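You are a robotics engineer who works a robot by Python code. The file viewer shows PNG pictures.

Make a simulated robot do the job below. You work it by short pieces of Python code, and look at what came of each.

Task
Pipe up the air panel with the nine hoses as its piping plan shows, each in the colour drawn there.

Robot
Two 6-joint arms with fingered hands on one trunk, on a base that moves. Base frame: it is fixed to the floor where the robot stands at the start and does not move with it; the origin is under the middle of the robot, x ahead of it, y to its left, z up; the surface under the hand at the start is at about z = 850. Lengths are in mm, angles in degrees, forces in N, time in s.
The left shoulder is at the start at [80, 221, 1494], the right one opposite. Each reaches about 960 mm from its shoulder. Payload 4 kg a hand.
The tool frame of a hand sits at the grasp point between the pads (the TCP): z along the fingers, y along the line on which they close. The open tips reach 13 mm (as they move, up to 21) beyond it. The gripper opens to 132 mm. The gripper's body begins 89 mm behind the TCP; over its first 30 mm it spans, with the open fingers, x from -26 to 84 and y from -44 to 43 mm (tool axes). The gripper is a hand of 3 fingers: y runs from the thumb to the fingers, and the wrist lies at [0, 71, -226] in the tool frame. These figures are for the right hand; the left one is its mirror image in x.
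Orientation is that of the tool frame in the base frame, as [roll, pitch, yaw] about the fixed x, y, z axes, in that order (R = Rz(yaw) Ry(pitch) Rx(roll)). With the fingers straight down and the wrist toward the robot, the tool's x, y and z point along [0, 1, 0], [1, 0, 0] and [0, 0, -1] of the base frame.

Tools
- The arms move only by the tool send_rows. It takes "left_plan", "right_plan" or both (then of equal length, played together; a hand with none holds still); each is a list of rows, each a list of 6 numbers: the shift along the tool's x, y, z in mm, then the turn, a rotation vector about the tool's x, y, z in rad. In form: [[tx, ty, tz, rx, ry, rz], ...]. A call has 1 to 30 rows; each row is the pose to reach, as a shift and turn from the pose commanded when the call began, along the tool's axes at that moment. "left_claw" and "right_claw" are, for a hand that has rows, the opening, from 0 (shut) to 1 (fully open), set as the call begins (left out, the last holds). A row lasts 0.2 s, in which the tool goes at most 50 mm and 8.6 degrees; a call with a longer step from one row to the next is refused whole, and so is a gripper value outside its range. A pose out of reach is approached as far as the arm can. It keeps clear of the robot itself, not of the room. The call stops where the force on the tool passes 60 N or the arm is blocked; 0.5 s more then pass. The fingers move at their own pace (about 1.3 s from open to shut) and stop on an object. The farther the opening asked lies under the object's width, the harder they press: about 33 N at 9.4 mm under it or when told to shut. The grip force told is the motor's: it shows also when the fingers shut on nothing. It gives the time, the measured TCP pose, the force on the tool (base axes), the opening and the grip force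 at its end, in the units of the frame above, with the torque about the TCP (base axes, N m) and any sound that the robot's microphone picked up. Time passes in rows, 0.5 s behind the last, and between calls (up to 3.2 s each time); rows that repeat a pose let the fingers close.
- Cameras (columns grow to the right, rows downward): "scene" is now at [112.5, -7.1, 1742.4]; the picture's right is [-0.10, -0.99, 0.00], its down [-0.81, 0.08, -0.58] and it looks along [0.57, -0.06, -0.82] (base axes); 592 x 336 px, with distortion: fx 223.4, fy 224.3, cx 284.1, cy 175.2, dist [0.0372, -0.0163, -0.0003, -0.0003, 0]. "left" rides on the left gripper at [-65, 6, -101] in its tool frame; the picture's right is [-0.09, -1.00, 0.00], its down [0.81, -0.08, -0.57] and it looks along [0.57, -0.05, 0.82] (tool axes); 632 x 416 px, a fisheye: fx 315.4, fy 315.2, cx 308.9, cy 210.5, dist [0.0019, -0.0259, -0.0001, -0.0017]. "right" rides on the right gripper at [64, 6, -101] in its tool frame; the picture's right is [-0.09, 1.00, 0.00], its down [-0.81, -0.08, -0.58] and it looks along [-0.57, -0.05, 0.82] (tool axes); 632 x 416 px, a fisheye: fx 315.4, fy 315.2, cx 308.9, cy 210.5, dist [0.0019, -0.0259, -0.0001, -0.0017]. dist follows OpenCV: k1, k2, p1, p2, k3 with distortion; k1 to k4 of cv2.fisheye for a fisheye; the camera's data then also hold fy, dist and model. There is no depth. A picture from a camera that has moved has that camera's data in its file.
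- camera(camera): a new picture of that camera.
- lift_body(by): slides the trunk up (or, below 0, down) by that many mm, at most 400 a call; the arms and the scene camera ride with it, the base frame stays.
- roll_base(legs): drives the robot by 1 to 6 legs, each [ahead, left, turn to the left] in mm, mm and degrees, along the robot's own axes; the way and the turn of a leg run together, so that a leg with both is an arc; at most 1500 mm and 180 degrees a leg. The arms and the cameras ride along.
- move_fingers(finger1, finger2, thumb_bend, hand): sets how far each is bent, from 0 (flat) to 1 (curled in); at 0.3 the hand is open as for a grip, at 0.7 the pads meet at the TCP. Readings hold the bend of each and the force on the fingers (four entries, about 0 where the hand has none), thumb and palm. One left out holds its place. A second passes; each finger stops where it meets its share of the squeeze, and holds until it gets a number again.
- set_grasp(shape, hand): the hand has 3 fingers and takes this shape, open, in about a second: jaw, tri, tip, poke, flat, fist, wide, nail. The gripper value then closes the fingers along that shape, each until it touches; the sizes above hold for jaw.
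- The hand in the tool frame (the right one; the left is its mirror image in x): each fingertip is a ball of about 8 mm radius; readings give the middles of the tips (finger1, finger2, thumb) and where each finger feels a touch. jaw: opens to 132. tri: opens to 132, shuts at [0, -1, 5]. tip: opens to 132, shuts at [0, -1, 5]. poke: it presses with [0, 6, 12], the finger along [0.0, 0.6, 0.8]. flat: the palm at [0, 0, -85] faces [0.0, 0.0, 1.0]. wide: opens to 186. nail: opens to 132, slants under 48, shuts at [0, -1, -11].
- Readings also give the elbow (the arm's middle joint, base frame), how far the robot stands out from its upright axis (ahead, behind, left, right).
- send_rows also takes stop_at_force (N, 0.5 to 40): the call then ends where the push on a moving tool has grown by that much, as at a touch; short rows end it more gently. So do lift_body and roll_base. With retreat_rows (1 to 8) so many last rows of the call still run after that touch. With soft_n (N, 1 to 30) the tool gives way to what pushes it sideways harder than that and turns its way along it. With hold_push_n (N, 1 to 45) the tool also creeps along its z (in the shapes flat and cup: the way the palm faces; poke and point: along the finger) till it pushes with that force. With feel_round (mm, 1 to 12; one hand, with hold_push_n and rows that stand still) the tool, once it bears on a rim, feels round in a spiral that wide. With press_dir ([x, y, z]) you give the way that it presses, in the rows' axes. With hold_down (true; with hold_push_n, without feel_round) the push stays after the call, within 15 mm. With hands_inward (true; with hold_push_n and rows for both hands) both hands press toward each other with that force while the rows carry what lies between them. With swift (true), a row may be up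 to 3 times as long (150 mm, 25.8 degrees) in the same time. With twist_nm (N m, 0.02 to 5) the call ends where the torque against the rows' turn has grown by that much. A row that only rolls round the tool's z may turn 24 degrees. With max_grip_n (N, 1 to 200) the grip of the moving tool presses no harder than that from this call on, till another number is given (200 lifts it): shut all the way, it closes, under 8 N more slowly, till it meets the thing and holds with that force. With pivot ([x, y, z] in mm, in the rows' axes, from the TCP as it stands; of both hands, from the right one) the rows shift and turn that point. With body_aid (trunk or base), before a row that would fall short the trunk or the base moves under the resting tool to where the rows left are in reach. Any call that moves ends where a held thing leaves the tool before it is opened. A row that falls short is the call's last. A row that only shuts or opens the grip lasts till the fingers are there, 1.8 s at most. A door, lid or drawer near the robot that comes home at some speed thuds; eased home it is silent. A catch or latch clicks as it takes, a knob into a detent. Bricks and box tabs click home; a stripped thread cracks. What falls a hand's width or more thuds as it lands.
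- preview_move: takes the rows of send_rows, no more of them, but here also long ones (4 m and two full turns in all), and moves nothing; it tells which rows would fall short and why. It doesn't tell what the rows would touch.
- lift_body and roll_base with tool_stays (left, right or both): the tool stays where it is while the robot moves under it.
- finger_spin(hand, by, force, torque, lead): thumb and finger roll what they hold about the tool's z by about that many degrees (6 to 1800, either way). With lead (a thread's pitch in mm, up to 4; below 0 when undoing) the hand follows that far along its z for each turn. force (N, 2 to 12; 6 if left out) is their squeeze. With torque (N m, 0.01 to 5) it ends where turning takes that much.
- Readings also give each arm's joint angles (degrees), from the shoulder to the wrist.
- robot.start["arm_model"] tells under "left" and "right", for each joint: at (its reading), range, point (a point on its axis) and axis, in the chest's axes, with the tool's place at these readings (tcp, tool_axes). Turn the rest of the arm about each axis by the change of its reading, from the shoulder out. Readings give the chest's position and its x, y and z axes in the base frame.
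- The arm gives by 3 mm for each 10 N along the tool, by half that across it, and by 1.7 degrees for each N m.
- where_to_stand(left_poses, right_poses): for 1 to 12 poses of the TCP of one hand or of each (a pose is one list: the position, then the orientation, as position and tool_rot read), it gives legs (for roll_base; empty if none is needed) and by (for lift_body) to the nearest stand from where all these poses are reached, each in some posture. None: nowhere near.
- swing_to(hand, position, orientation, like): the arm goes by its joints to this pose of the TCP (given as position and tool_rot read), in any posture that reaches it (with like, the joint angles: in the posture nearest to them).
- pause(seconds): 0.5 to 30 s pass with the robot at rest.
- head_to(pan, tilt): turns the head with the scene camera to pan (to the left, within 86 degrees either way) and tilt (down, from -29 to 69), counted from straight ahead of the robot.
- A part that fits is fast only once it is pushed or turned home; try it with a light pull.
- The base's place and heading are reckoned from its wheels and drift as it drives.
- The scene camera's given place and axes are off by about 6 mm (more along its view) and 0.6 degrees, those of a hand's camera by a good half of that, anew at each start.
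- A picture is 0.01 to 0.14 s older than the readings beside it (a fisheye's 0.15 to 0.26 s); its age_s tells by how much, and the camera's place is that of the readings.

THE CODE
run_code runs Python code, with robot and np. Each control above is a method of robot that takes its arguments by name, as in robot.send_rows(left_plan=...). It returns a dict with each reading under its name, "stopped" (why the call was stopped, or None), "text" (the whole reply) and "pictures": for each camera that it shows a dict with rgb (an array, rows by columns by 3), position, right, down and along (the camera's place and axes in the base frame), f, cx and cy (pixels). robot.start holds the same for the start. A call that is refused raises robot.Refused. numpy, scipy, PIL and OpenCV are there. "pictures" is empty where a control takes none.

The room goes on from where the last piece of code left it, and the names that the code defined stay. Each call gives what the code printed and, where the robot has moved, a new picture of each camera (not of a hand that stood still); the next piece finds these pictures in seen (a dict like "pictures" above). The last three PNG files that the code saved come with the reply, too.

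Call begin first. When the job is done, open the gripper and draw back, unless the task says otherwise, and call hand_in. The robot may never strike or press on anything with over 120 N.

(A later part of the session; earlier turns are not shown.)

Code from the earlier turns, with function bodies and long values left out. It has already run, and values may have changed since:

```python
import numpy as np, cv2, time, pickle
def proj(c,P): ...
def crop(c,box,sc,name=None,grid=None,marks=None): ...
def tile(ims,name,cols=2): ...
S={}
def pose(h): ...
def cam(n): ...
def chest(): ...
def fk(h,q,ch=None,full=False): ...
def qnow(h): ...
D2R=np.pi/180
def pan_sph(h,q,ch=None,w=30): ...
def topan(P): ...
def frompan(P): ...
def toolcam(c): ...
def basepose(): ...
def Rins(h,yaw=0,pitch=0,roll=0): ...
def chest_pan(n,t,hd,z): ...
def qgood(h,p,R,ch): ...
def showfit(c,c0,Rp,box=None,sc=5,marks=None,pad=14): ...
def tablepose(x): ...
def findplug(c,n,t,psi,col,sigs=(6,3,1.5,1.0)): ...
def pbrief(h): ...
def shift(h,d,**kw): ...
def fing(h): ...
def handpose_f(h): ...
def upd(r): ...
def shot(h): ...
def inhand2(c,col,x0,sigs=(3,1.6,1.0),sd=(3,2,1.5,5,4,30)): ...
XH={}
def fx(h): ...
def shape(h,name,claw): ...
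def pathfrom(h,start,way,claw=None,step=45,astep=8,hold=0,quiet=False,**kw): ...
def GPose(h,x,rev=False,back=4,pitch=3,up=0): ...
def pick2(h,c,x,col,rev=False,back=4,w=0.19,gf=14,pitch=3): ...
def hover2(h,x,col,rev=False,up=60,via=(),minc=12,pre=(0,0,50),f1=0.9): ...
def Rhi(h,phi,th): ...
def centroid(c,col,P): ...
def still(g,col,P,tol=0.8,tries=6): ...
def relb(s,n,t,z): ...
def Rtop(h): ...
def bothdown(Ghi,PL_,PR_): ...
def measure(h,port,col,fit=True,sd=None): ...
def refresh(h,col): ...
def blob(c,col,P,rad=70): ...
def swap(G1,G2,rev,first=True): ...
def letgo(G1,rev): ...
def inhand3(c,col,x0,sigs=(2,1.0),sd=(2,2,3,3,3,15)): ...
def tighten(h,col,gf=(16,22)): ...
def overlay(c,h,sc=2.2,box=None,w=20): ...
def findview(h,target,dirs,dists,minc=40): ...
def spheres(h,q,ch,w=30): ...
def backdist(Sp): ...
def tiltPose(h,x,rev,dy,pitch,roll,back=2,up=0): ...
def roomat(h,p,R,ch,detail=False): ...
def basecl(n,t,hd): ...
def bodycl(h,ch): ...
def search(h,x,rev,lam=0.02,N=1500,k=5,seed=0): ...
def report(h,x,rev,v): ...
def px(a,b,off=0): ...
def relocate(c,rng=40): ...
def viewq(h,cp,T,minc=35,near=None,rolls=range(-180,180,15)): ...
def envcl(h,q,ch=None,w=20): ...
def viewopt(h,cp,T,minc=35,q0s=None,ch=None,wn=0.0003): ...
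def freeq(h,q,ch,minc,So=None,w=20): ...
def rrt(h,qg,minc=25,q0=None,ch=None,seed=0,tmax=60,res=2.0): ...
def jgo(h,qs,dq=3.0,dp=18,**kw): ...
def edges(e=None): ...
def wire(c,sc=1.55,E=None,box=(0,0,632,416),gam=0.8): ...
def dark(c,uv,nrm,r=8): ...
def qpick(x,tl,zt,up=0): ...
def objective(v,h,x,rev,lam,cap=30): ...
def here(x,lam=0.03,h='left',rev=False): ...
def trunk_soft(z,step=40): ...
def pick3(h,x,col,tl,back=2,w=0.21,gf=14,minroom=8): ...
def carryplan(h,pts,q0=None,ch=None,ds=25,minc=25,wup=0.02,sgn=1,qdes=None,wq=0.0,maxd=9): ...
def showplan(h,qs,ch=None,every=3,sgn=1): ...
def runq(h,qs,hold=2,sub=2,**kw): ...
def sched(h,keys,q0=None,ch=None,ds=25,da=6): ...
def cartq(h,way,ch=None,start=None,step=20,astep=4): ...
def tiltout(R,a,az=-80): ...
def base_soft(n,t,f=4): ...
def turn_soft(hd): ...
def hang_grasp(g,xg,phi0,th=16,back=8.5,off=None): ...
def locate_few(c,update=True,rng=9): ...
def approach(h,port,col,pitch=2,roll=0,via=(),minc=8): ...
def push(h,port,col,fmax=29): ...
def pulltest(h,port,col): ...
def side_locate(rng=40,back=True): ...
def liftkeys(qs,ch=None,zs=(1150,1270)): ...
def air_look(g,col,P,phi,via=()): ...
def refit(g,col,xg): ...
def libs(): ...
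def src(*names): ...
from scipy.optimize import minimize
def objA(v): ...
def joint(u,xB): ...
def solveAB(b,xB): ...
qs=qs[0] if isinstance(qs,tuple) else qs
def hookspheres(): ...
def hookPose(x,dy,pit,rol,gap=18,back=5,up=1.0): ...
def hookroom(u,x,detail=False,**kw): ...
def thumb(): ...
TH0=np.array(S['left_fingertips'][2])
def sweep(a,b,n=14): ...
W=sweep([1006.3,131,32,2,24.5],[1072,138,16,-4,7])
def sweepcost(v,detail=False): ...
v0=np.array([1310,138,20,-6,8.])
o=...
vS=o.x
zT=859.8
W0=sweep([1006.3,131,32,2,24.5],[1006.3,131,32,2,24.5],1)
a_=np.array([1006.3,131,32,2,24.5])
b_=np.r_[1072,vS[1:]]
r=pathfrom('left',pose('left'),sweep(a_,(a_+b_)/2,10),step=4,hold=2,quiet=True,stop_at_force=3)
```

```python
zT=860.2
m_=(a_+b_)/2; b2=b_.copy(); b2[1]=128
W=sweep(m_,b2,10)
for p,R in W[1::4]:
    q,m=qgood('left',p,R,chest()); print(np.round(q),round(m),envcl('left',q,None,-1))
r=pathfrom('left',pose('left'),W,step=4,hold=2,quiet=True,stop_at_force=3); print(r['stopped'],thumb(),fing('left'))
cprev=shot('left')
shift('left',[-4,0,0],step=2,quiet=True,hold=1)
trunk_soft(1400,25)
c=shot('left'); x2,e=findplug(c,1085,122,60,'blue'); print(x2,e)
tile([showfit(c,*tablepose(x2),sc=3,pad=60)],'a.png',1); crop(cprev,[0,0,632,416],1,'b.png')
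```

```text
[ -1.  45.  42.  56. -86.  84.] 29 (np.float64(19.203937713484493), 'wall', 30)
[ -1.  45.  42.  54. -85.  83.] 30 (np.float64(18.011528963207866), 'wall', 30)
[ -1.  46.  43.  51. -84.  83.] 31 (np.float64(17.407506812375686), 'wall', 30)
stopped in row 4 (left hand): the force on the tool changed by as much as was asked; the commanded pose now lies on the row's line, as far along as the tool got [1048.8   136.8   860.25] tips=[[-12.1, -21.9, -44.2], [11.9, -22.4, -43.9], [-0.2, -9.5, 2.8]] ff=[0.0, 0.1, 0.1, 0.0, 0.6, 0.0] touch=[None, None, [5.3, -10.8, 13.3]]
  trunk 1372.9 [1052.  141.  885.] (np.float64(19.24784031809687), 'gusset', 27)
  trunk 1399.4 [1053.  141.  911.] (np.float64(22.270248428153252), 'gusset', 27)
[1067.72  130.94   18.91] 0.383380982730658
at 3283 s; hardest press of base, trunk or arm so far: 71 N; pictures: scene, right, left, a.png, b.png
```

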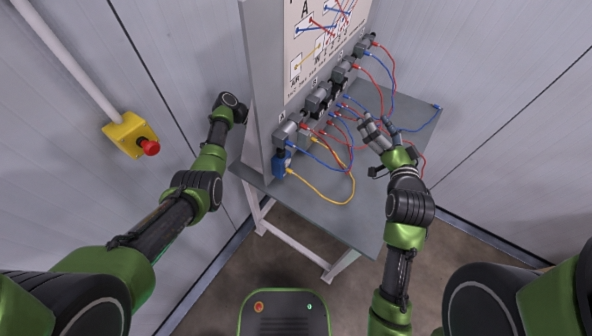

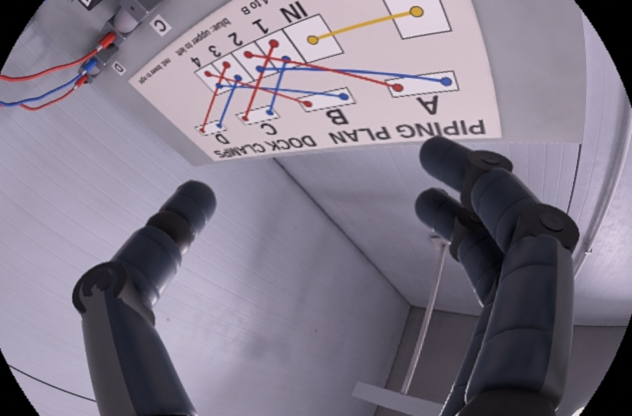

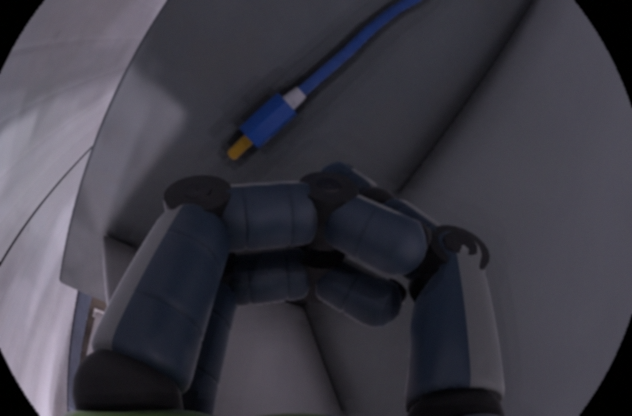

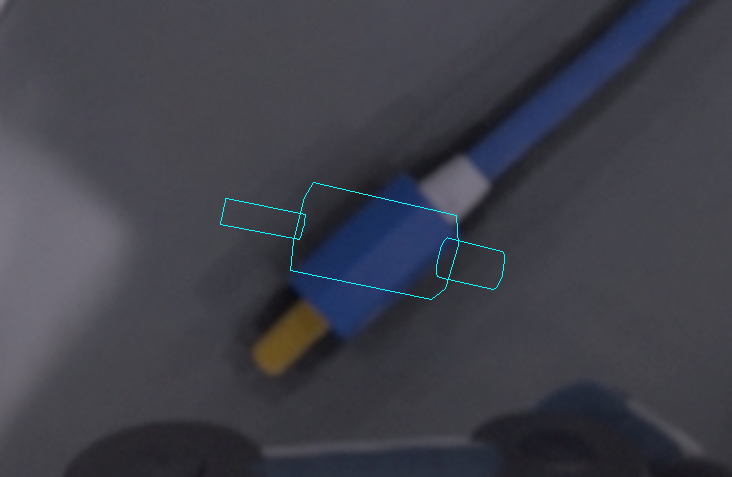

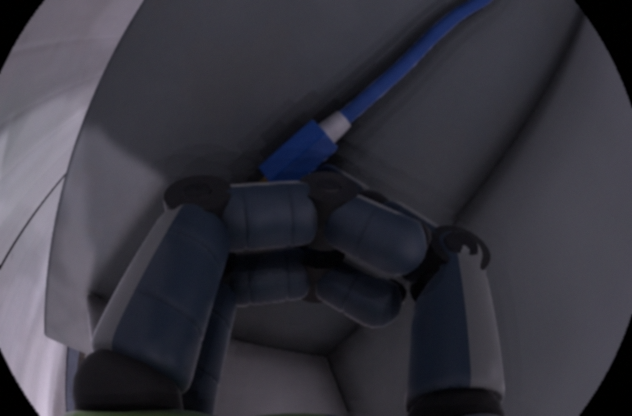

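```python
x2,e=findplug(c,1067,131,72,'blue'); print(x2,e)
tile([showfit(c,*tablepose(x2),sc=3,pad=60)],'a.png',1)
sv=S['left_shape']; S['left_shape']='nail'
def here2(x,wd,wp,wr,cap=16):
    b=basepose()
    def f(u):
        ch=chest_pan(*b,u[0]); cl,m,k,q=roomat('left',*tiltPose('left',x,False,*u[1:]),ch)
        if q is None: return 300-m
        return -min(cl,cap)+3*max(0,7-m)+2*max(0,32-q[2])+wd*u[1]**2+wp*u[2]**2+wr*u[3]**2
    o=min((minimize(f,u0,method='Nelder-Mead',options=dict(initial_simplex=np.vstack([u0,u0+np.diag([-30,6,4,4.])]))) for u0 in(np.array([1310,100-x[2],-10,6.]),np.array([1260,105-x[2],-8,6.]))),key=lambda o:o.fun)
    print(report('left',x,False,np.r_[b,o.x])); return o.x
for wd in (0.005,0.02,0.05): here2(x2,wd,0.03,0.08)
S['left_shape']=sv
```

```text
[1066.05  133.09   75.74] 0.1390340596738875
[ 583.  687.  -55. 1317.   12.  -16.    6.] q=[  -3.   54.   32.   46. -101.   52.] m=14 {'wall': (16, 30), 'panel': (39, 16), 'parts': (62, 16), 'gusset': (16, 54), 'estop': (40, 62), 'conduit': (162, 62), 'table': (43, 8)} base=32 body=217
[ 583.  687.  -55. 1303.    7.  -17.    5.] q=[  -3.   55.   32.   44. -105.   49.] m=10 {'wall': (15, 30), 'panel': (40, 16), 'parts': (60, 16), 'gusset': (15, 54), 'estop': (42, 62), 'conduit': (165, 62), 'table': (44, 8)} base=32 body=217
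[ 583.  687.  -55. 1303.    3.  -18.    3.] q=[  -3.   55.   32.   43. -106.   44.] m=9 {'wall': (15, 30), 'panel': (41, 16), 'parts': (59, 16), 'gusset': (15, 54), 'estop': (42, 62), 'conduit': (165, 62), 'table': (44, 8)} base=32 body=217
at 3283 s; hardest press of base, trunk or arm so far: 71 N; pictures: a.png
```

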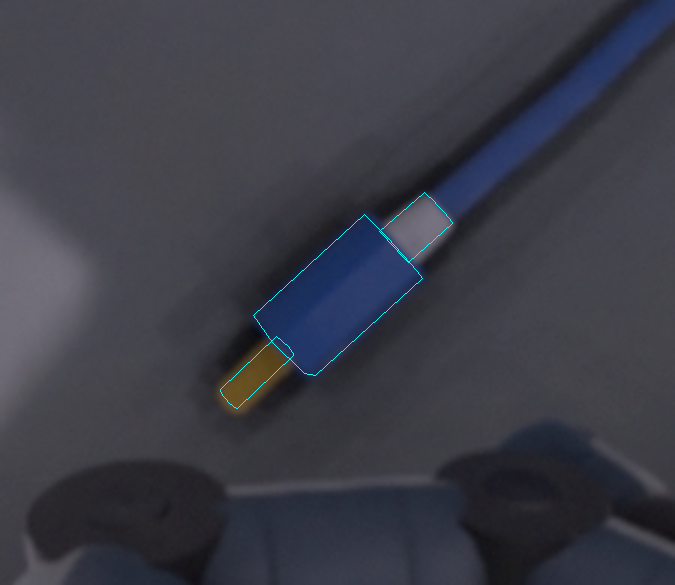

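```python
TH0=np.array(S['left_fingertips'][2]); print(TH0,S['left_bend'])
ax=np.array([np.cos(x2[2]*D2R),np.sin(x2[2]*D2R)]); A2=x2[:2]+3*ax; B2=A2+[10,50]
def tp(P,z,o): R=Rins('left',90.5+o[0],o[1],o[2]); return frompan([P[0],P[1],z])-R@TH0,R
def dragcost(v,detail=False):
    ch=chest_pan(*basepose(),v[0]); worst=0; L=[]
    for P in (A2,(A2+B2)/2,B2):
        q,m=qgood('left',*tp(P,870.5,v[1:]),ch)
        if q is None: return 400-m
        cl=envcl('left',q,ch,-1); L.append((np.round(q).tolist(),round(m),round(cl[0]),cl[1:]))
        worst=max(worst,100-min(cl[0],25)+3*max(0,7-m)+2*max(0,38-q[2]))
    return L if detail else worst+0.002*(v[1]-32)**2+0.005*v[2]**2
v0=np.array([1370,32,-5,12.])
o=minimize(dragcost,v0,method='Nelder-Mead',options=dict(initial_simplex=np.vstack([v0,v0+np.diag([-25,6,5,4.])]),maxfev=500)); vD=o.x; print(vD,o.fun)
for l in dragcost(vD,True): print(l)
```

```text
[ -0.1 -11.7   5.4] [1.0, 1.0, 0.69]
[1322.2    35.93    3.92    2.7 ] 86.47750475088961
([-4.0, 53.0, 39.0, 43.0, -90.0, 98.0], 25, 14, ('gusset', 54))
([-2.0, 47.0, 49.0, 43.0, -95.0, 100.0], 20, 19, ('wall', 30))
([-1.0, 43.0, 57.0, 44.0, -98.0, 101.0], 17, 14, ('gusset', 11))
at 3283 s; hardest press of base, trunk or arm so far: 71 N; pictures: none, as the robot has not moved
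```

```python
def dragcost(v,detail=False):
    ch=chest_pan(*basepose(),v[0]); worst=0; L=[]
    for k in (0,.5,1):
        q,m=qgood('left',*tp(A2+(B2-A2)*k,870.5,v[1:4]+(v[4:7]-v[1:4])*k),ch)
        if q is None: return 400-m
        cl=envcl('left',q,ch,-1); L.append((np.round(q).tolist(),round(m),round(cl[0]),cl[1:]))
        worst+=100-min(cl[0],25)+3*max(0,7-m)+2*max(0,36-q[2])
    return L if detail else worst/3+0.002*((v[4:7]-v[1:4])**2).sum()+0.002*(v[1]-25)**2
v=np.array([1340,25,-8,8.,18,-4,4])
for rep in range(2):
    o=minimize(dragcost,v,method='Nelder-Mead',options=dict(initial_simplex=np.vstack([v,v+np.diag([-25,6,5,4.,6,5,4])]),maxfev=700)); v=o.x
vD=v; print(vD,o.fun)
for l in dragcost(vD,True): print(l)
chD=chest_pan(*basepose(),vD[0]); qD,m=qgood('left',*tp(A2,870.5,vD[1:4]),chD)
q0=qnow('left'); pth=[q0+(qD-q0)*k for k in np.linspace(0,1,7)[1:]]
print([(round(a),b) for a,b,_ in [envcl('left',q,None,-1) for q in pth]],topan(fk('left',qD)[0]))
```

```text
[1383.58   30.41   -7.34    7.92   25.48    5.35   -3.38] 76.40810556275657
([-2.0, 45.0, 42.0, 49.0, -84.0, 81.0], 30, 25, ('gusset', 53))
([-3.0, 47.0, 40.0, 42.0, -89.0, 84.0], 26, 25, ('wall', 30))
([-3.0, 50.0, 36.0, 36.0, -94.0, 86.0], 21, 23, ('gusset', 10))
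[(23, 'gusset'), (24, 'gusset'), (25, 'gusset'), (26, 'gusset'), (27, 'gusset'), (27, 'wall')] [1075.94  143.76  891.72]
at 3283 s; hardest press of base, trunk or arm so far: 71 N; pictures: none, as the robot has not moved
```

```python
runq('left',pth,stop_at_force=4)
shift('left',[0,0,10],step=5,quiet=True,hold=1)
trunk_soft(1384,25)
TH0=np.array(S['left_fingertips'][2])
pathfrom('left',pose('left'),[tp(A2,877,vD[1:4])],step=4,hold=3,quiet=True); print(thumb(),A2)
r=shift('left',[0,0,-12],step=1.0,stop_at_force=2.5,quiet=True); print(r['stopped'],thumb(),fing('left'),pbrief('left'))
cprev=shot('left'); crop(cprev,[150,80,480,300],3,'a.png',marks=proj(cprev,frompan(np.array([thumb(),[x2[0],x2[1],856]]))))
```

```text
left pan=[1078.86  139.64  888.98] F=[-0.2   0.01 -0.4 ] w=35.5 g=0.0 stop=None
  trunk 1386.1 [1079.  141.  883.] (np.float64(25.38669042612196), 'wall', 30)
[1067.11  135.27  876.82] [1066.79  136.  ]
stopped in row 8 (left hand): the force on the tool changed by as much as was asked; the commanded pose now lies on the row's line, as far along as the tool got [1065.09  135.47  874.43] tips=[[-12.1, -21.9, -44.2], [11.9, -22.4, -43.9], [0.4, -12.9, 4.5]] ff=[0.0, 0.0, 0.0, 0.0, 3.0, 0.1] touch=[None, None, [4.1, -14.7, 15.5]] left pan=[1076.63  142.3   877.08] F=[-0.07  1.    3.5 ] w=35.7 g=1.4 stop=stopped in row 8 (left hand): the force on the tool changed by as much as was asked; the commanded pose now lies on the row's line, as far along as the tool got
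at 3292 s; hardest press of base, trunk or arm so far: 71 N; pictures: scene, right, left, a.png
```

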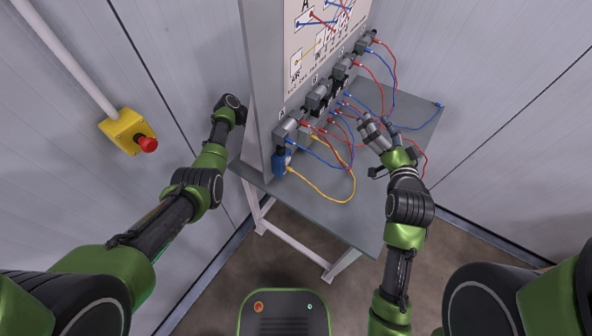

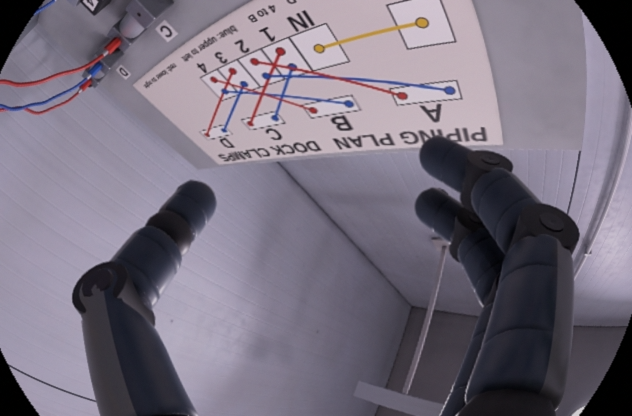

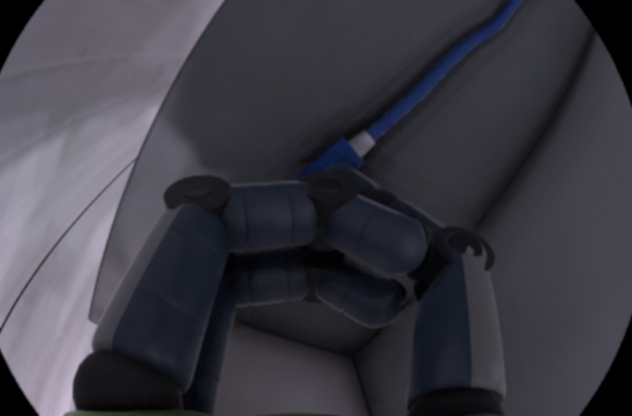

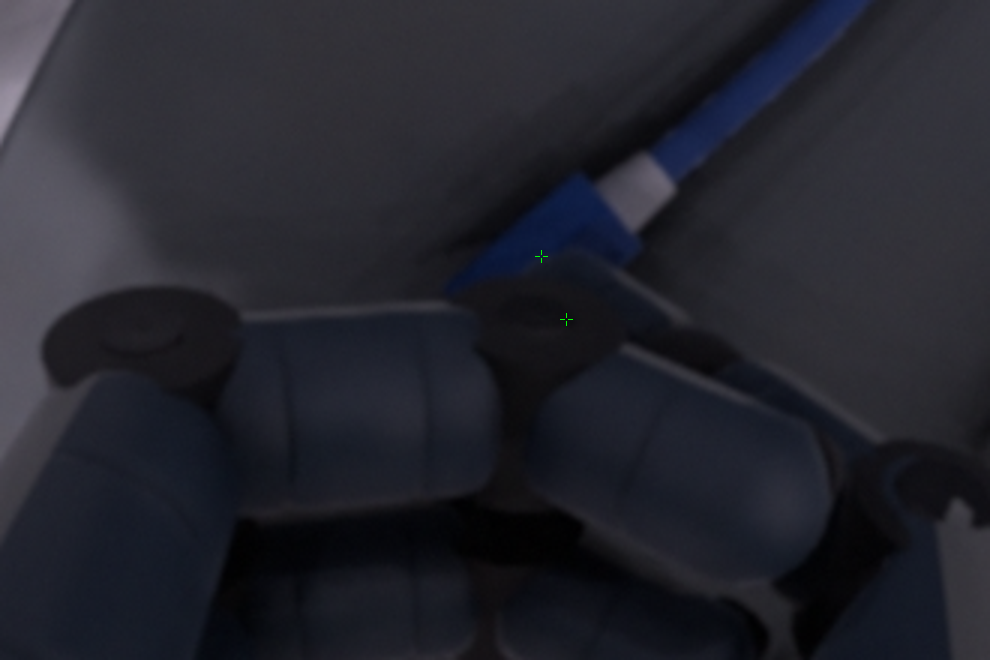

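```python
TH0=np.array(S['left_fingertips'][2]); T0=thumb()
def dragto(k0,k1,z,n=8):
    W=[tp(T0[:2]+(B2-A2)*k,z,vD[1:4]+(vD[4:7]-vD[1:4])*k) for k in np.linspace(k0,k1,n+1)[1:]]
    r=pathfrom('left',pose('left'),W,step=3,hold=2,quiet=True,stop_at_force=8); print(r['stopped'],thumb(),fing('left'),S['left_ft_force'])
dragto(0,0.4,T0[2]-0.8)
c=shot('left'); crop(c,[150,80,480,300],3,'a.png',marks=proj(c,frompan(np.array([thumb(),[x2[0],x2[1],856]]))))
```

```text
None [1070.32  155.6   874.06] tips=[[-12.1, -21.9, -44.2], [11.9, -22.4, -43.9], [0.0, -12.6, 3.6]] ff=[0.0, 0.0, 0.1, 0.0, 0.0, 0.1] touch=None [0.1, 0.1, -0.3]
at 3294 s; hardest press of base, trunk or arm so far: 71 N; pictures: scene, left, a.png
```

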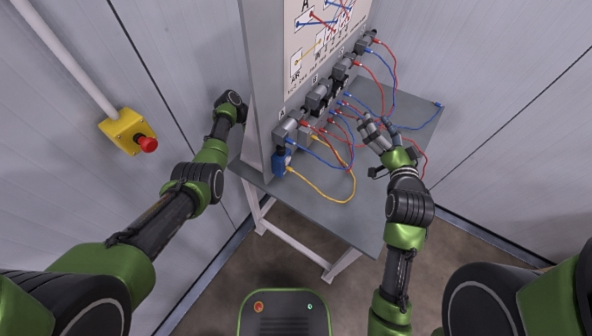

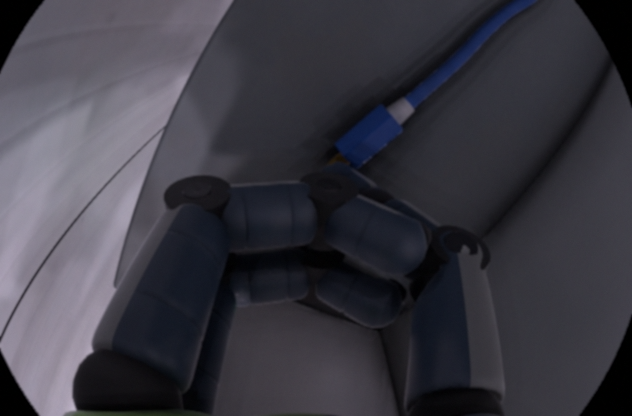

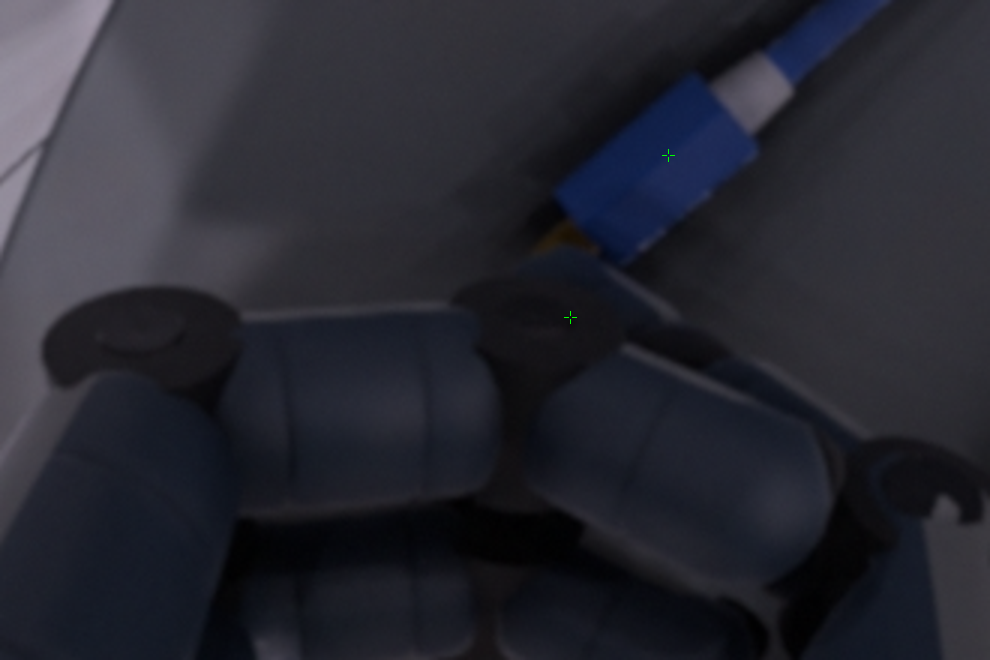

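```python
trunk_soft(1440,30)
q0=qnow('left'); pth=[q0+(qs-q0)*k for k in np.linspace(0,1,7)[1:]]
cl=[envcl('left',q,None,-1) for q in pth]; print([(round(a),b) for a,b,_ in cl]); assert min(a for a,_,_ in cl)>14
runq('left',pth,stop_at_force=4)
upd(robot.set_grasp(shape='jaw',hand='left')); upd(robot.pause(seconds=1))
shape('left','nail',0.21)
print(S['left_shape'],fing('left'),pbrief('left'))
c=shot('left'); x2,e=findplug(c,*x2,'blue'); print(x2,e)
tile([showfit(c,*tablepose(x2),sc=3,pad=60)],'a.png',1)
def here3(x,wd,wp,wr,cap=16,bonus=7):
    b=basepose()
    def f(u):
        ch=chest_pan(*b,u[0]); p,R=tiltPose('left',x,False,*u[1:]); q,m=qgood('left',p+[0,0,2.5],R,ch)
        if q is None: return 300-m
        D=backdist(pan_sph('left',q,ch,20)); D['gusset'][54:57]+=bonus; cl=min(v.min() for v in D.values())
        return -min(cl,cap)+3*max(0,7-m)+2*max(0,32-q[2])+wd*u[1]**2+wp*u[2]**2+wr*u[3]**2
    o=min((minimize(f,u0,method='Nelder-Mead',options=dict(initial_simplex=np.vstack([u0,u0+np.diag([-30,6,4,4.])]))) for u0 in(np.array([1310,90-x[2],-14,5.]),np.array([1260,95-x[2],-10,6.]))),key=lambda o:o.fun)
    print(report('left',x,False,np.r_[b,o.x])); return o.x
U=[here3(x2,wd,wp,0.1) for wd,wp in ((0.02,0.03),(0.02,0.06),(0.04,0.06))]
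```

```text
trunk 1414.8 [1081.  161.  907.] (np.float64(29.444832919971816), 'gusset', 50)
  trunk 1437.7 [1081.  161.  931.] (np.float64(28.435014714136287), 'wall', 30)
[(26, 'wall'), (24, 'wall'), (23, 'wall'), (21, 'wall'), (19, 'wall'), (18, 'wall')]
left pan=[1093.62  176.27  955.98] F=[-0.11 -0.5   0.2 ] w=35.1 g=0.0 stop=None
nail tips=[[-12.2, 22.4, -11.2], [11.8, 22.0, -11.1], [-0.7, -22.7, -11.8]] ff=[0.0, 0.0, 0.0, 0.0, 0.0, 0.0] touch=None left pan=[1093.52  176.38  955.88] F=[0.12 0.6  1.  ] w=28.4 g=0.1 stop=None
[1066.53  134.43   77.92] 0.13536081207699063
[ 583.  687.  -55. 1308.    5.  -15.    3.] q=[  -4.   55.   32.   42. -104.   50.] m=11 {'wall': (22, 30), 'panel': (39, 16), 'parts': (60, 16), 'gusset': (9, 55), 'estop': (43, 62), 'conduit': (165, 62), 'table': (44, 8)} base=32 body=217
[ 583.  687.  -55. 1308.   10.  -12.    4.] q=[  -4.   55.   32.   43. -102.   56.] m=13 {'wall': (22, 30), 'panel': (39, 16), 'parts': (62, 16), 'gusset': (9, 55), 'estop': (43, 62), 'conduit': (165, 62), 'table': (44, 8)} base=32 body=217
[ 583.  687.  -55. 1301.    6.  -14.    4.] q=[  -4.   56.   32.   43. -105.   52.] m=10 {'wall': (20, 30), 'panel': (39, 16), 'parts': (60, 16), 'gusset': (9, 55), 'estop': (44, 62), 'conduit': (166, 62), 'table': (44, 8)} base=32 body=217
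at 3308 s; hardest press of base, trunk or arm so far: 71 N; pictures: scene, right, left, a.png
```

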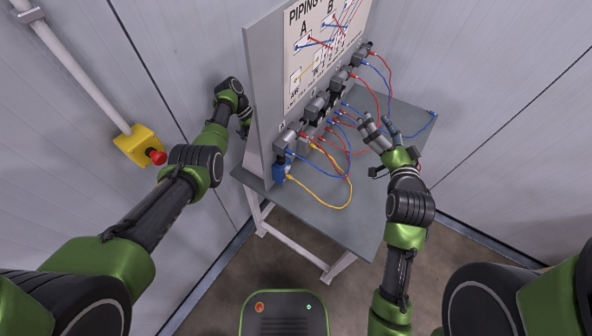

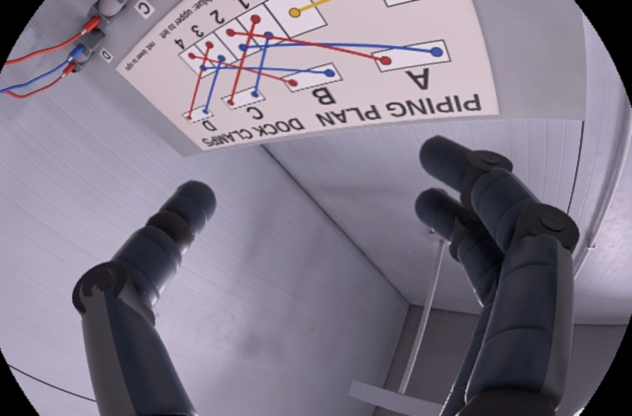

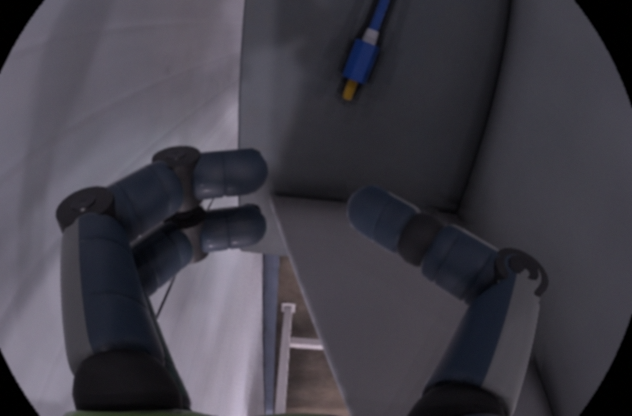

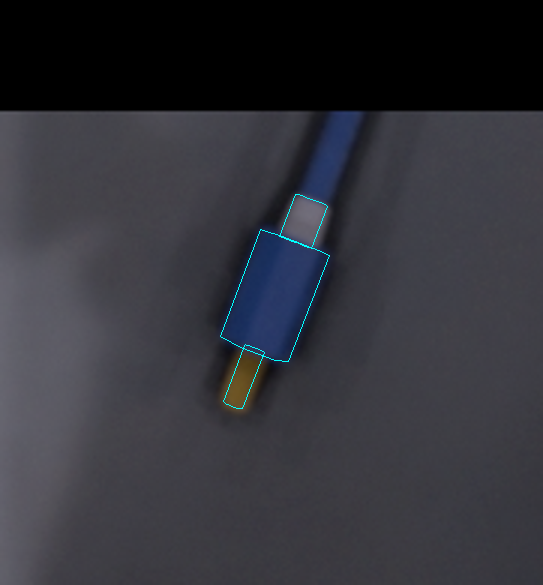

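```python
tl=(9,-13.5,4.5); zt=1307
print(report('left',x2,False,np.r_[basepose(),zt,tl]))
qP=qpick(x2,tl,zt); q0=qnow('left'); pth=[q0+(qP-q0)*k for k in np.linspace(0,1,7)[1:]]
cl=[envcl('left',q) for q in pth]; print([(round(a),b) for a,b,_ in cl]); assert min(a for a,_,_ in cl)>14
runq('left',pth,stop_at_force=4)
trunk_soft(zt+42)
c=shot('left'); x2,e=findplug(c,*x2,'blue',sigs=(3,1.5,1.)); print(x2,e)
tile([showfit(c,*tablepose(x2),sc=3,pad=60)],'a.png',1)
cs_=cam('scene'); crop(cs_,[150,60,330,220],5,'b.png')
```

```text
[ 583.  687.  -55. 1307.    9.  -14.    4.] q=[  -4.   55.   32.   44. -103.   54.] m=12 {'wall': (20, 30), 'panel': (39, 16), 'parts': (62, 16), 'gusset': (11, 54), 'estop': (42, 62), 'conduit': (165, 62), 'table': (44, 8)} base=32 body=217
[(18, 'wall'), (19, 'wall'), (19, 'wall'), (19, 'wall'), (20, 'wall'), (20, 'wall')]
left pan=[1067.92  126.42  983.58] F=[ 0.37 -1.11 -0.5 ] w=28.4 g=0.1 stop=None
  trunk 1402.8 [1066.  127.  944.] (np.float64(19.689479207800332), 'wall', 30)
  trunk 1362.0 [1067.  127.  905.] (np.float64(20.21271061478342), 'wall', 30)
  trunk 1350.3 [1067.  127.  890.] (np.float64(19.842444678442007), 'wall', 30)
[1066.62  135.11   77.87] 0.10368329190539907
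at 3319 s; hardest press of base, trunk or arm so far: 71 N; pictures: scene, right, left, a.png, b.png
```

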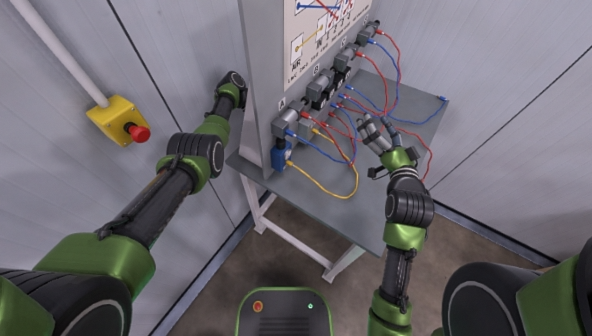

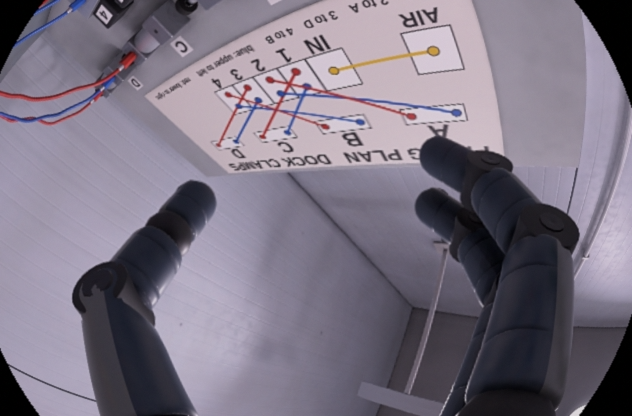

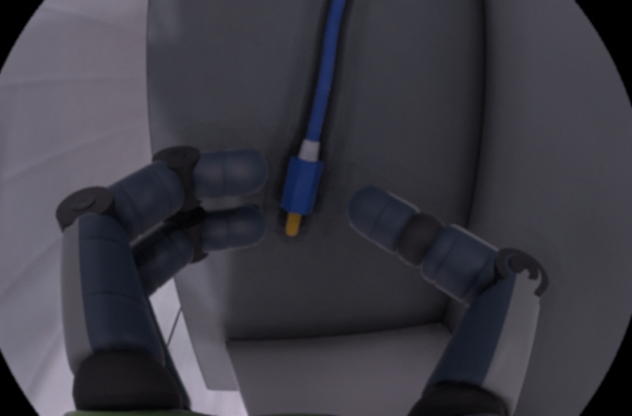

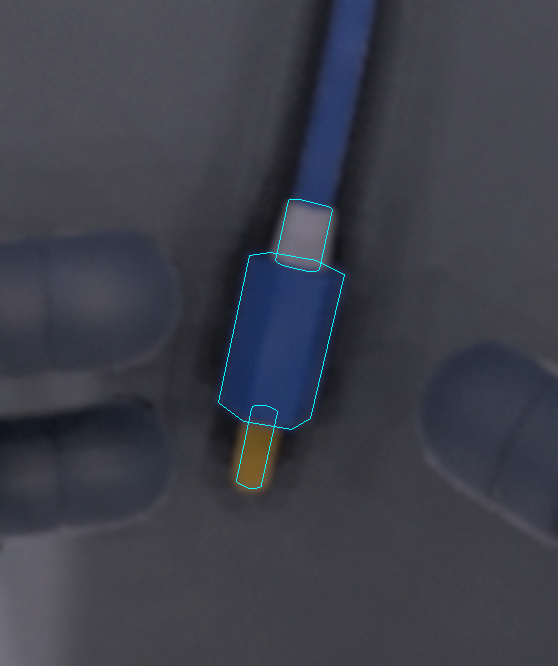

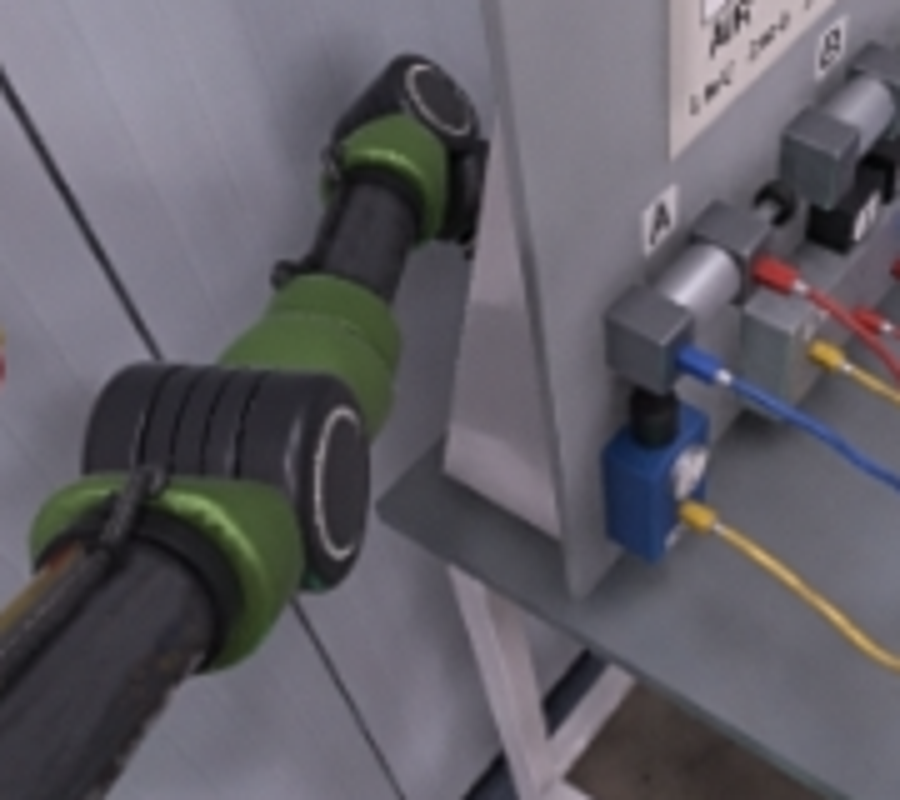

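```python
shift('left',[0,0,27],step=6,quiet=True,hold=1)
trunk_soft(zt,22)
im=pick3('left',x2,'blue',tl,back=2,minroom=6)
tile([im],'a.png',1)
```

```text
trunk 1327.5 [1068.  126.  898.] (np.float64(19.072416089031776), 'wall', 30)
  trunk 1305.3 [1068.  126.  876.] (np.float64(14.20267633677588), 'gusset', 55)
plug [1066.65  134.93   77.72] 0.112
[  -4.   56.   30.   44. -102.   53.] 13 {'wall': (19, 30), 'panel': (39, 16), 'parts': (61, 16), 'gusset': (12, 54), 'estop': (39, 62), 'conduit': (161, 62), 'table': (42, 8)}
touch z 852.6 expected 853.2 [None, [15.9, 16.4, -3.2], None]
 shut tips=[[-12.9, 9.7, -10.4], [12.2, 13.4, -12.4], [-0.3, -14.9, -12.5]] ff=[2.1, 4.4, 0.0, 0.1, 3.4, 0.0] touch=[[-9.5, 4.8, -4.5], [14.7, 14.1, -6.6], [0.3, -8.9, -9.6]]
 lifted tips=[[-12.9, 9.7, -10.4], [12.4, 13.5, -11.0], [-0.3, -14.9, -12.5]] ff=[2.4, 1.1, 0.0, 0.0, 3.1, 0.0] touch=[[-8.9, 5.1, -3.9], [13.0, 7.9, -10.2], [-0.7, -8.3, -10.1]]
left pan=[1065.25  131.69  862.78] F=[ 0.1  0.1 -0.4] w=9.1 g=14.0 stop=None tips=[[-12.9, 9.7, -10.4], [12.4, 11.5, -11.9], [0.3, -13.1, -12.3]] ff=[8.0, 3.5, 0.1, 0.0, 10.5, 0.0] touch=[[-8.4, 4.3, -3.6], [11.8, 5.7, -8.6], [0.4, -8.1, -9.0]]
in hand [ 3.6   1.8   7.   -5.38  6.86  3.91] 0.099
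at 3336 s; hardest press of base, trunk or arm so far: 71 N; pictures: scene, right, left, a.png
```

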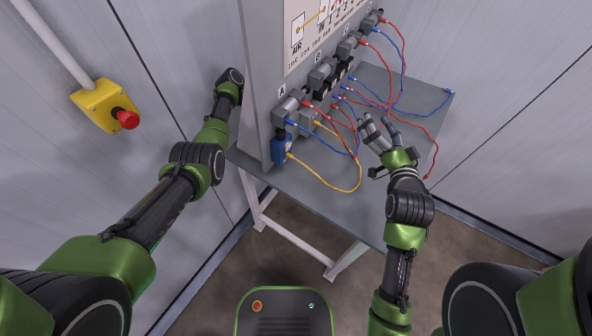

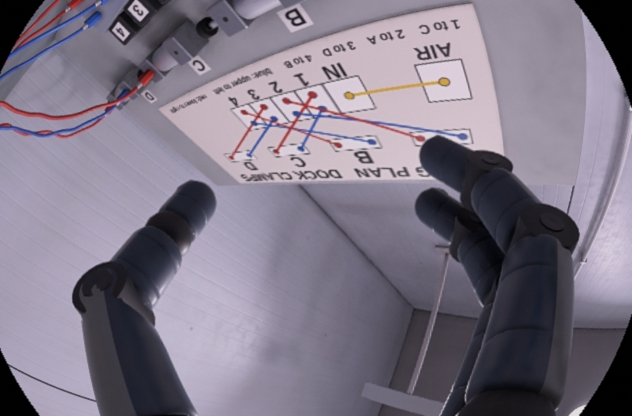

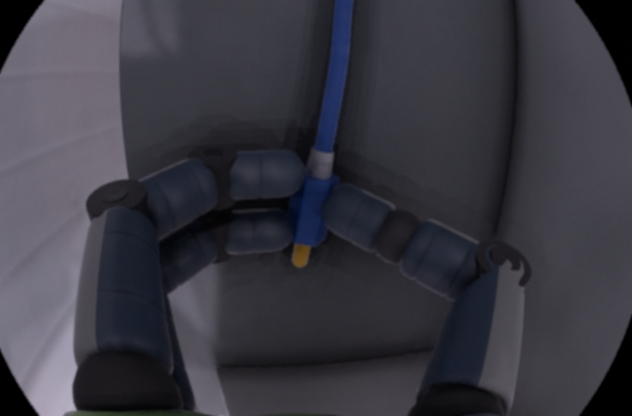

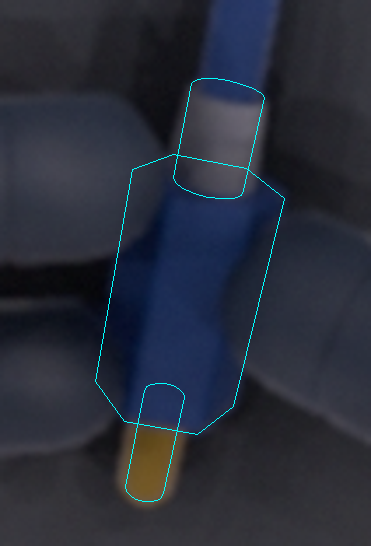

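```python
q=qnow('left'); cl=[envcl('left',q,chest_pan(*basepose(),z)) for z in range(1310,1590,20)]; print([(round(a),b) for a,b,_ in cl]); assert min(a for a,_,_ in cl)>10
trunk_soft(1400,45)
c=shot('left'); XH['left'],e=inhand2(c,'blue',XH['left']); print(XH['left'],e,fing('left'))
trunk_soft(1584,70)
c=shot('left'); XH['left'],e=inhand2(c,'blue',XH['left']); print(XH['left'],e,fing('left'))
qa=liftkeys(qnow('left')); showplan('left',qa)
qb=sched('left',[(1095,180,1320,40,-90,75),(1120,175,1380,20,-75,30),(1120,175,1460,-15,-75,-45),(1120,190,1550,-45,-85,-100),(1130,200,1620,-50,-90,-115)],q0=qa[-1]); showplan('left',qb,every=4)
qc=sched('left',[(1140,305,1620,-50,-96,-118)],q0=qb[-1]); showplan('left',qc)
```

```text
[(12, 'gusset'), (17, 'gusset'), (22, 'gusset'), (22, 'wall'), (22, 'wall'), (22, 'wall'), (22, 'wall'), (22, 'wall'), (22, 'wall'), (22, 'wall'), (22, 'wall'), (22, 'wall'), (22, 'wall'), (22, 'wall')]
  trunk 1348.3 [1066.  131.  907.] (np.float64(21.19386172605914), 'wall', 30)
  trunk 1395.0 [1068.  130.  954.] (np.float64(21.29399693316168), 'wall', 30)
  trunk 1398.9 [1066.  132.  958.] (np.float64(20.98132340700181), 'wall', 30)
[ 3.84  1.97  6.55 -5.96  7.34  1.2 ] 0.08842138982403122 tips=[[-12.9, 9.7, -10.4], [12.4, 11.5, -11.9], [0.3, -13.1, -12.3]] ff=[9.1, 3.1, 0.0, 0.1, 10.9, 0.0] touch=[[-6.8, 3.6, -3.8], [12.0, 6.8, -9.4], [0.1, -8.7, -9.2]]
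  trunk 1470.0 [1067.  131. 1027.] (np.float64(20.71108160264089), 'wall', 30)
  trunk 1538.7 [1065.  130. 1097.] (np.float64(22.639065432733332), 'wall', 30)
  trunk 1585.2 [1067.  131. 1143.] (np.float64(22.378471294818382), 'wall', 30)
[ 3.73  1.87  6.2  -6.55  4.94 -0.49] 0.11157724883279198 tips=[[-12.9, 9.7, -10.4], [11.9, 11.7, -11.3], [-0.2, -13.4, -11.7]] ff=[9.9, 3.2, 0.0, 0.1, 11.7, 0.1] touch=[[-7.0, 4.5, -4.6], [12.0, 5.6, -8.1], [0.5, -8.2, -9.4]]
[1061.  133. 1150.] [  -4.   50.   45.   44. -106.   59.] fwd [ 0.05  0.97 -0.25] 32 wall
[1061.  130. 1202.] [  -4.   46.   61.   48. -107.   69.] fwd [-0.04  0.94 -0.33] 33 panel
[1061.  127. 1253.] [  -3.   44.   72.   51. -107.   77.] fwd [-0.13  0.9  -0.41] 32 panel
[1061.  126. 1271.] [  -3.   44.   75.   52. -106.   79.] fwd [-0.16  0.89 -0.43] 32 panel
least (np.float64(32.00885965761131), 'wall', 30) 8
[1069.  139. 1283.] [  -3.   37.   88.   49. -102.   78.] fwd [-0.17  0.81 -0.56] 37 panel
[1098.  179. 1328.] [ -2.  23. 111.  38. -88.  69.] fwd [-0.05  0.57 -0.82] 34 panel
[1111.  177. 1358.] [ -4.  18. 115.  28. -81.  47.] fwd [ 0.35  0.49 -0.8 ] 29 panel
[1120.  175. 1386.] [ -5.  17. 115.  17. -75.  24.] fwd [ 0.7   0.46 -0.54] 33 panel
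[1120.  175. 1411.] [ -5.  17. 117.   7. -75.   1.] fwd [ 0.89  0.44 -0.1 ] 30 panel
[1120.  175. 1435.] [ -5.  19. 118.  -4. -75. -22.] fwd [0.86 0.35 0.38] 44 panel
[1120.  175. 1460.] [ -5.  22. 119. -15. -75. -45.] fwd [0.63 0.18 0.76] 65 wall
[1120.  181. 1496.] [ -8.  28. 121. -27. -79. -67.] fwd [ 0.32 -0.04  0.95] 56 wall
[1120.  187. 1532.] [-12.  35. 121. -39. -83. -89.] fwd [ 0.06 -0.31  0.95] 58 wall
[1127.  197. 1597.] [ -15.   48.  116.  -48.  -88. -110.] fwd [-0.07 -0.55  0.84] 58 wall
[1130.  200. 1620.] [ -15.   52.  114.  -50.  -90. -115.] fwd [-0.08 -0.59  0.8 ] 56 wall
least (np.float64(28.910203912892996), 'panel', 27) 38
[1132.  221. 1620.] [ -14.   50.  118.  -50.  -91. -116.] fwd [-0.06 -0.58  0.81] 55 wall
[1138.  284. 1620.] [ -11.   47.  129.  -50.  -95. -117.] fwd [-0.03 -0.53  0.85] 51 wall
[1140.  305. 1620.] [ -10.   46.  132.  -50.  -96. -118.] fwd [-0.02 -0.51  0.86] 50 wall
least (np.float64(50.42284524047318), 'wall', 16) 5
at 3358 s; hardest press of base, trunk or arm so far: 71 N; pictures: scene, right, left
```

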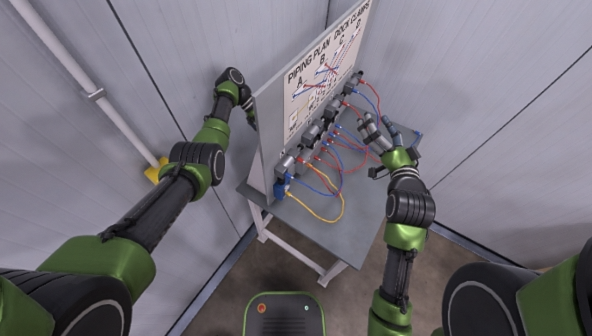

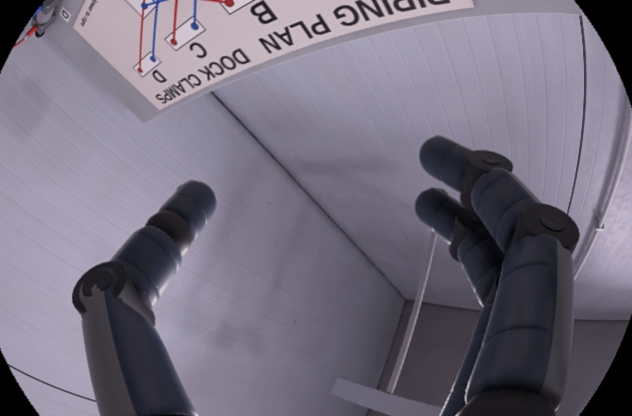

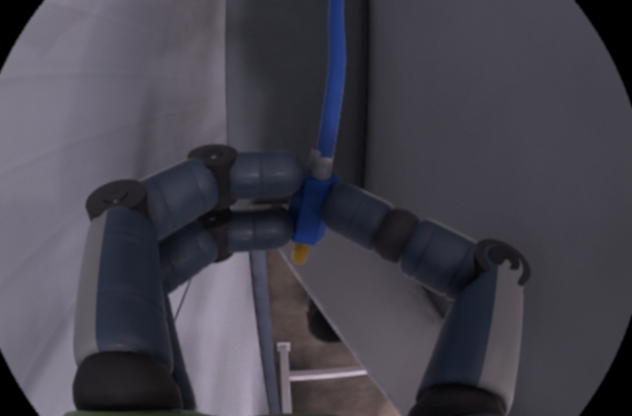

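```python
runq('left',qa,stop_at_force=4)
runq('left',qb,stop_at_force=4)
c=shot('left'); XH['left'],e=inhand2(c,'blue',XH['left']); print(XH['left'],e,fing('left'))
upd(robot.pause(seconds=6))
```

```text
left pan=[1061.89  125.58 1267.18] F=[ 0.6   0.08 -0.5 ] w=7.6 g=13.8 stop=None
left pan=[1134.11  194.93 1615.38] F=[ 0.48 -0.61 -0.5 ] w=6.9 g=9.5 stop=None
[  2.61   2.54   4.33  -7.72   1.46 -12.58] 0.10071059188562438 tips=[[-12.3, 9.0, -10.2], [12.1, 11.7, -11.0], [-0.2, -14.1, -10.8]] ff=[5.9, 2.1, 0.0, 0.0, 7.3, 0.0] touch=[[-6.7, 3.5, -3.4], [14.1, 6.1, -4.2], [-1.6, -7.9, -9.3]]
at 3390 s; hardest press of base, trunk or arm so far: 71 N; pictures: scene, left
```

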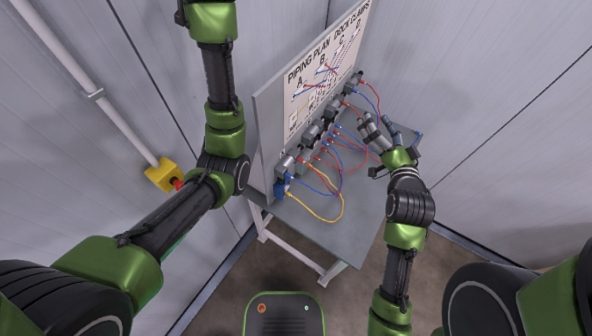

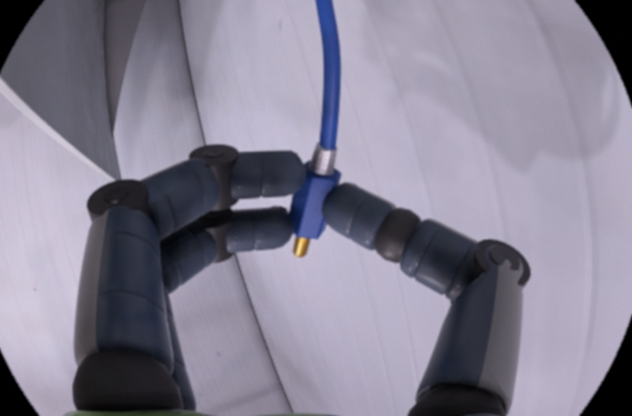

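```python
ims=[]
for i in range(3):
    c=shot('left'); XH['left'],e=inhand2(c,'blue',XH['left']); print(S['time_s'],XH['left'],round(e,3),S['left_grasp_force'],fing('left'))
    ims.append(showfit(toolcam(c),*handpose_f('left')(XH['left']),sc=4,pad=30))
    if i<2: upd(robot.pause(seconds=3))
tile(ims,'a.png',3)
```

```text
3390.2 [  2.92   2.46   3.8   -7.34   1.85 -12.27] 0.072 9.5 tips=[[-12.3, 9.0, -10.2], [12.1, 11.7, -11.0], [-0.2, -14.1, -10.8]] ff=[5.8, 2.1, 0.0, 0.1, 7.4, 0.0] touch=[[-7.0, 3.6, -3.0], [14.2, 6.0, -4.2], [-1.1, -8.4, -9.0]]
3393.2 [  3.15   2.4    3.75  -7.89   3.6  -12.64] 0.067 9.7 tips=[[-12.0, 9.0, -11.2], [12.1, 11.9, -12.1], [-0.2, -14.1, -10.8]] ff=[6.3, 1.9, 0.1, 0.0, 7.8, 0.0] touch=[[-7.1, 3.9, -3.3], [13.9, 7.1, -4.4], [-0.5, -7.9, -9.3]]
3396.2 [  3.25   2.43   3.65  -7.97   3.48 -12.87] 0.067 9.8 tips=[[-12.0, 9.0, -11.2], [12.2, 12.5, -11.4], [-0.2, -14.1, -10.8]] ff=[7.1, 1.4, 0.0, 0.0, 7.8, 0.0] touch=[[-6.8, 3.7, -4.2], [14.1, 7.4, -5.0], [-0.7, -7.5, -9.4]]
at 3396 s; hardest press of base, trunk or arm so far: 71 N; pictures: scene, a.png
```

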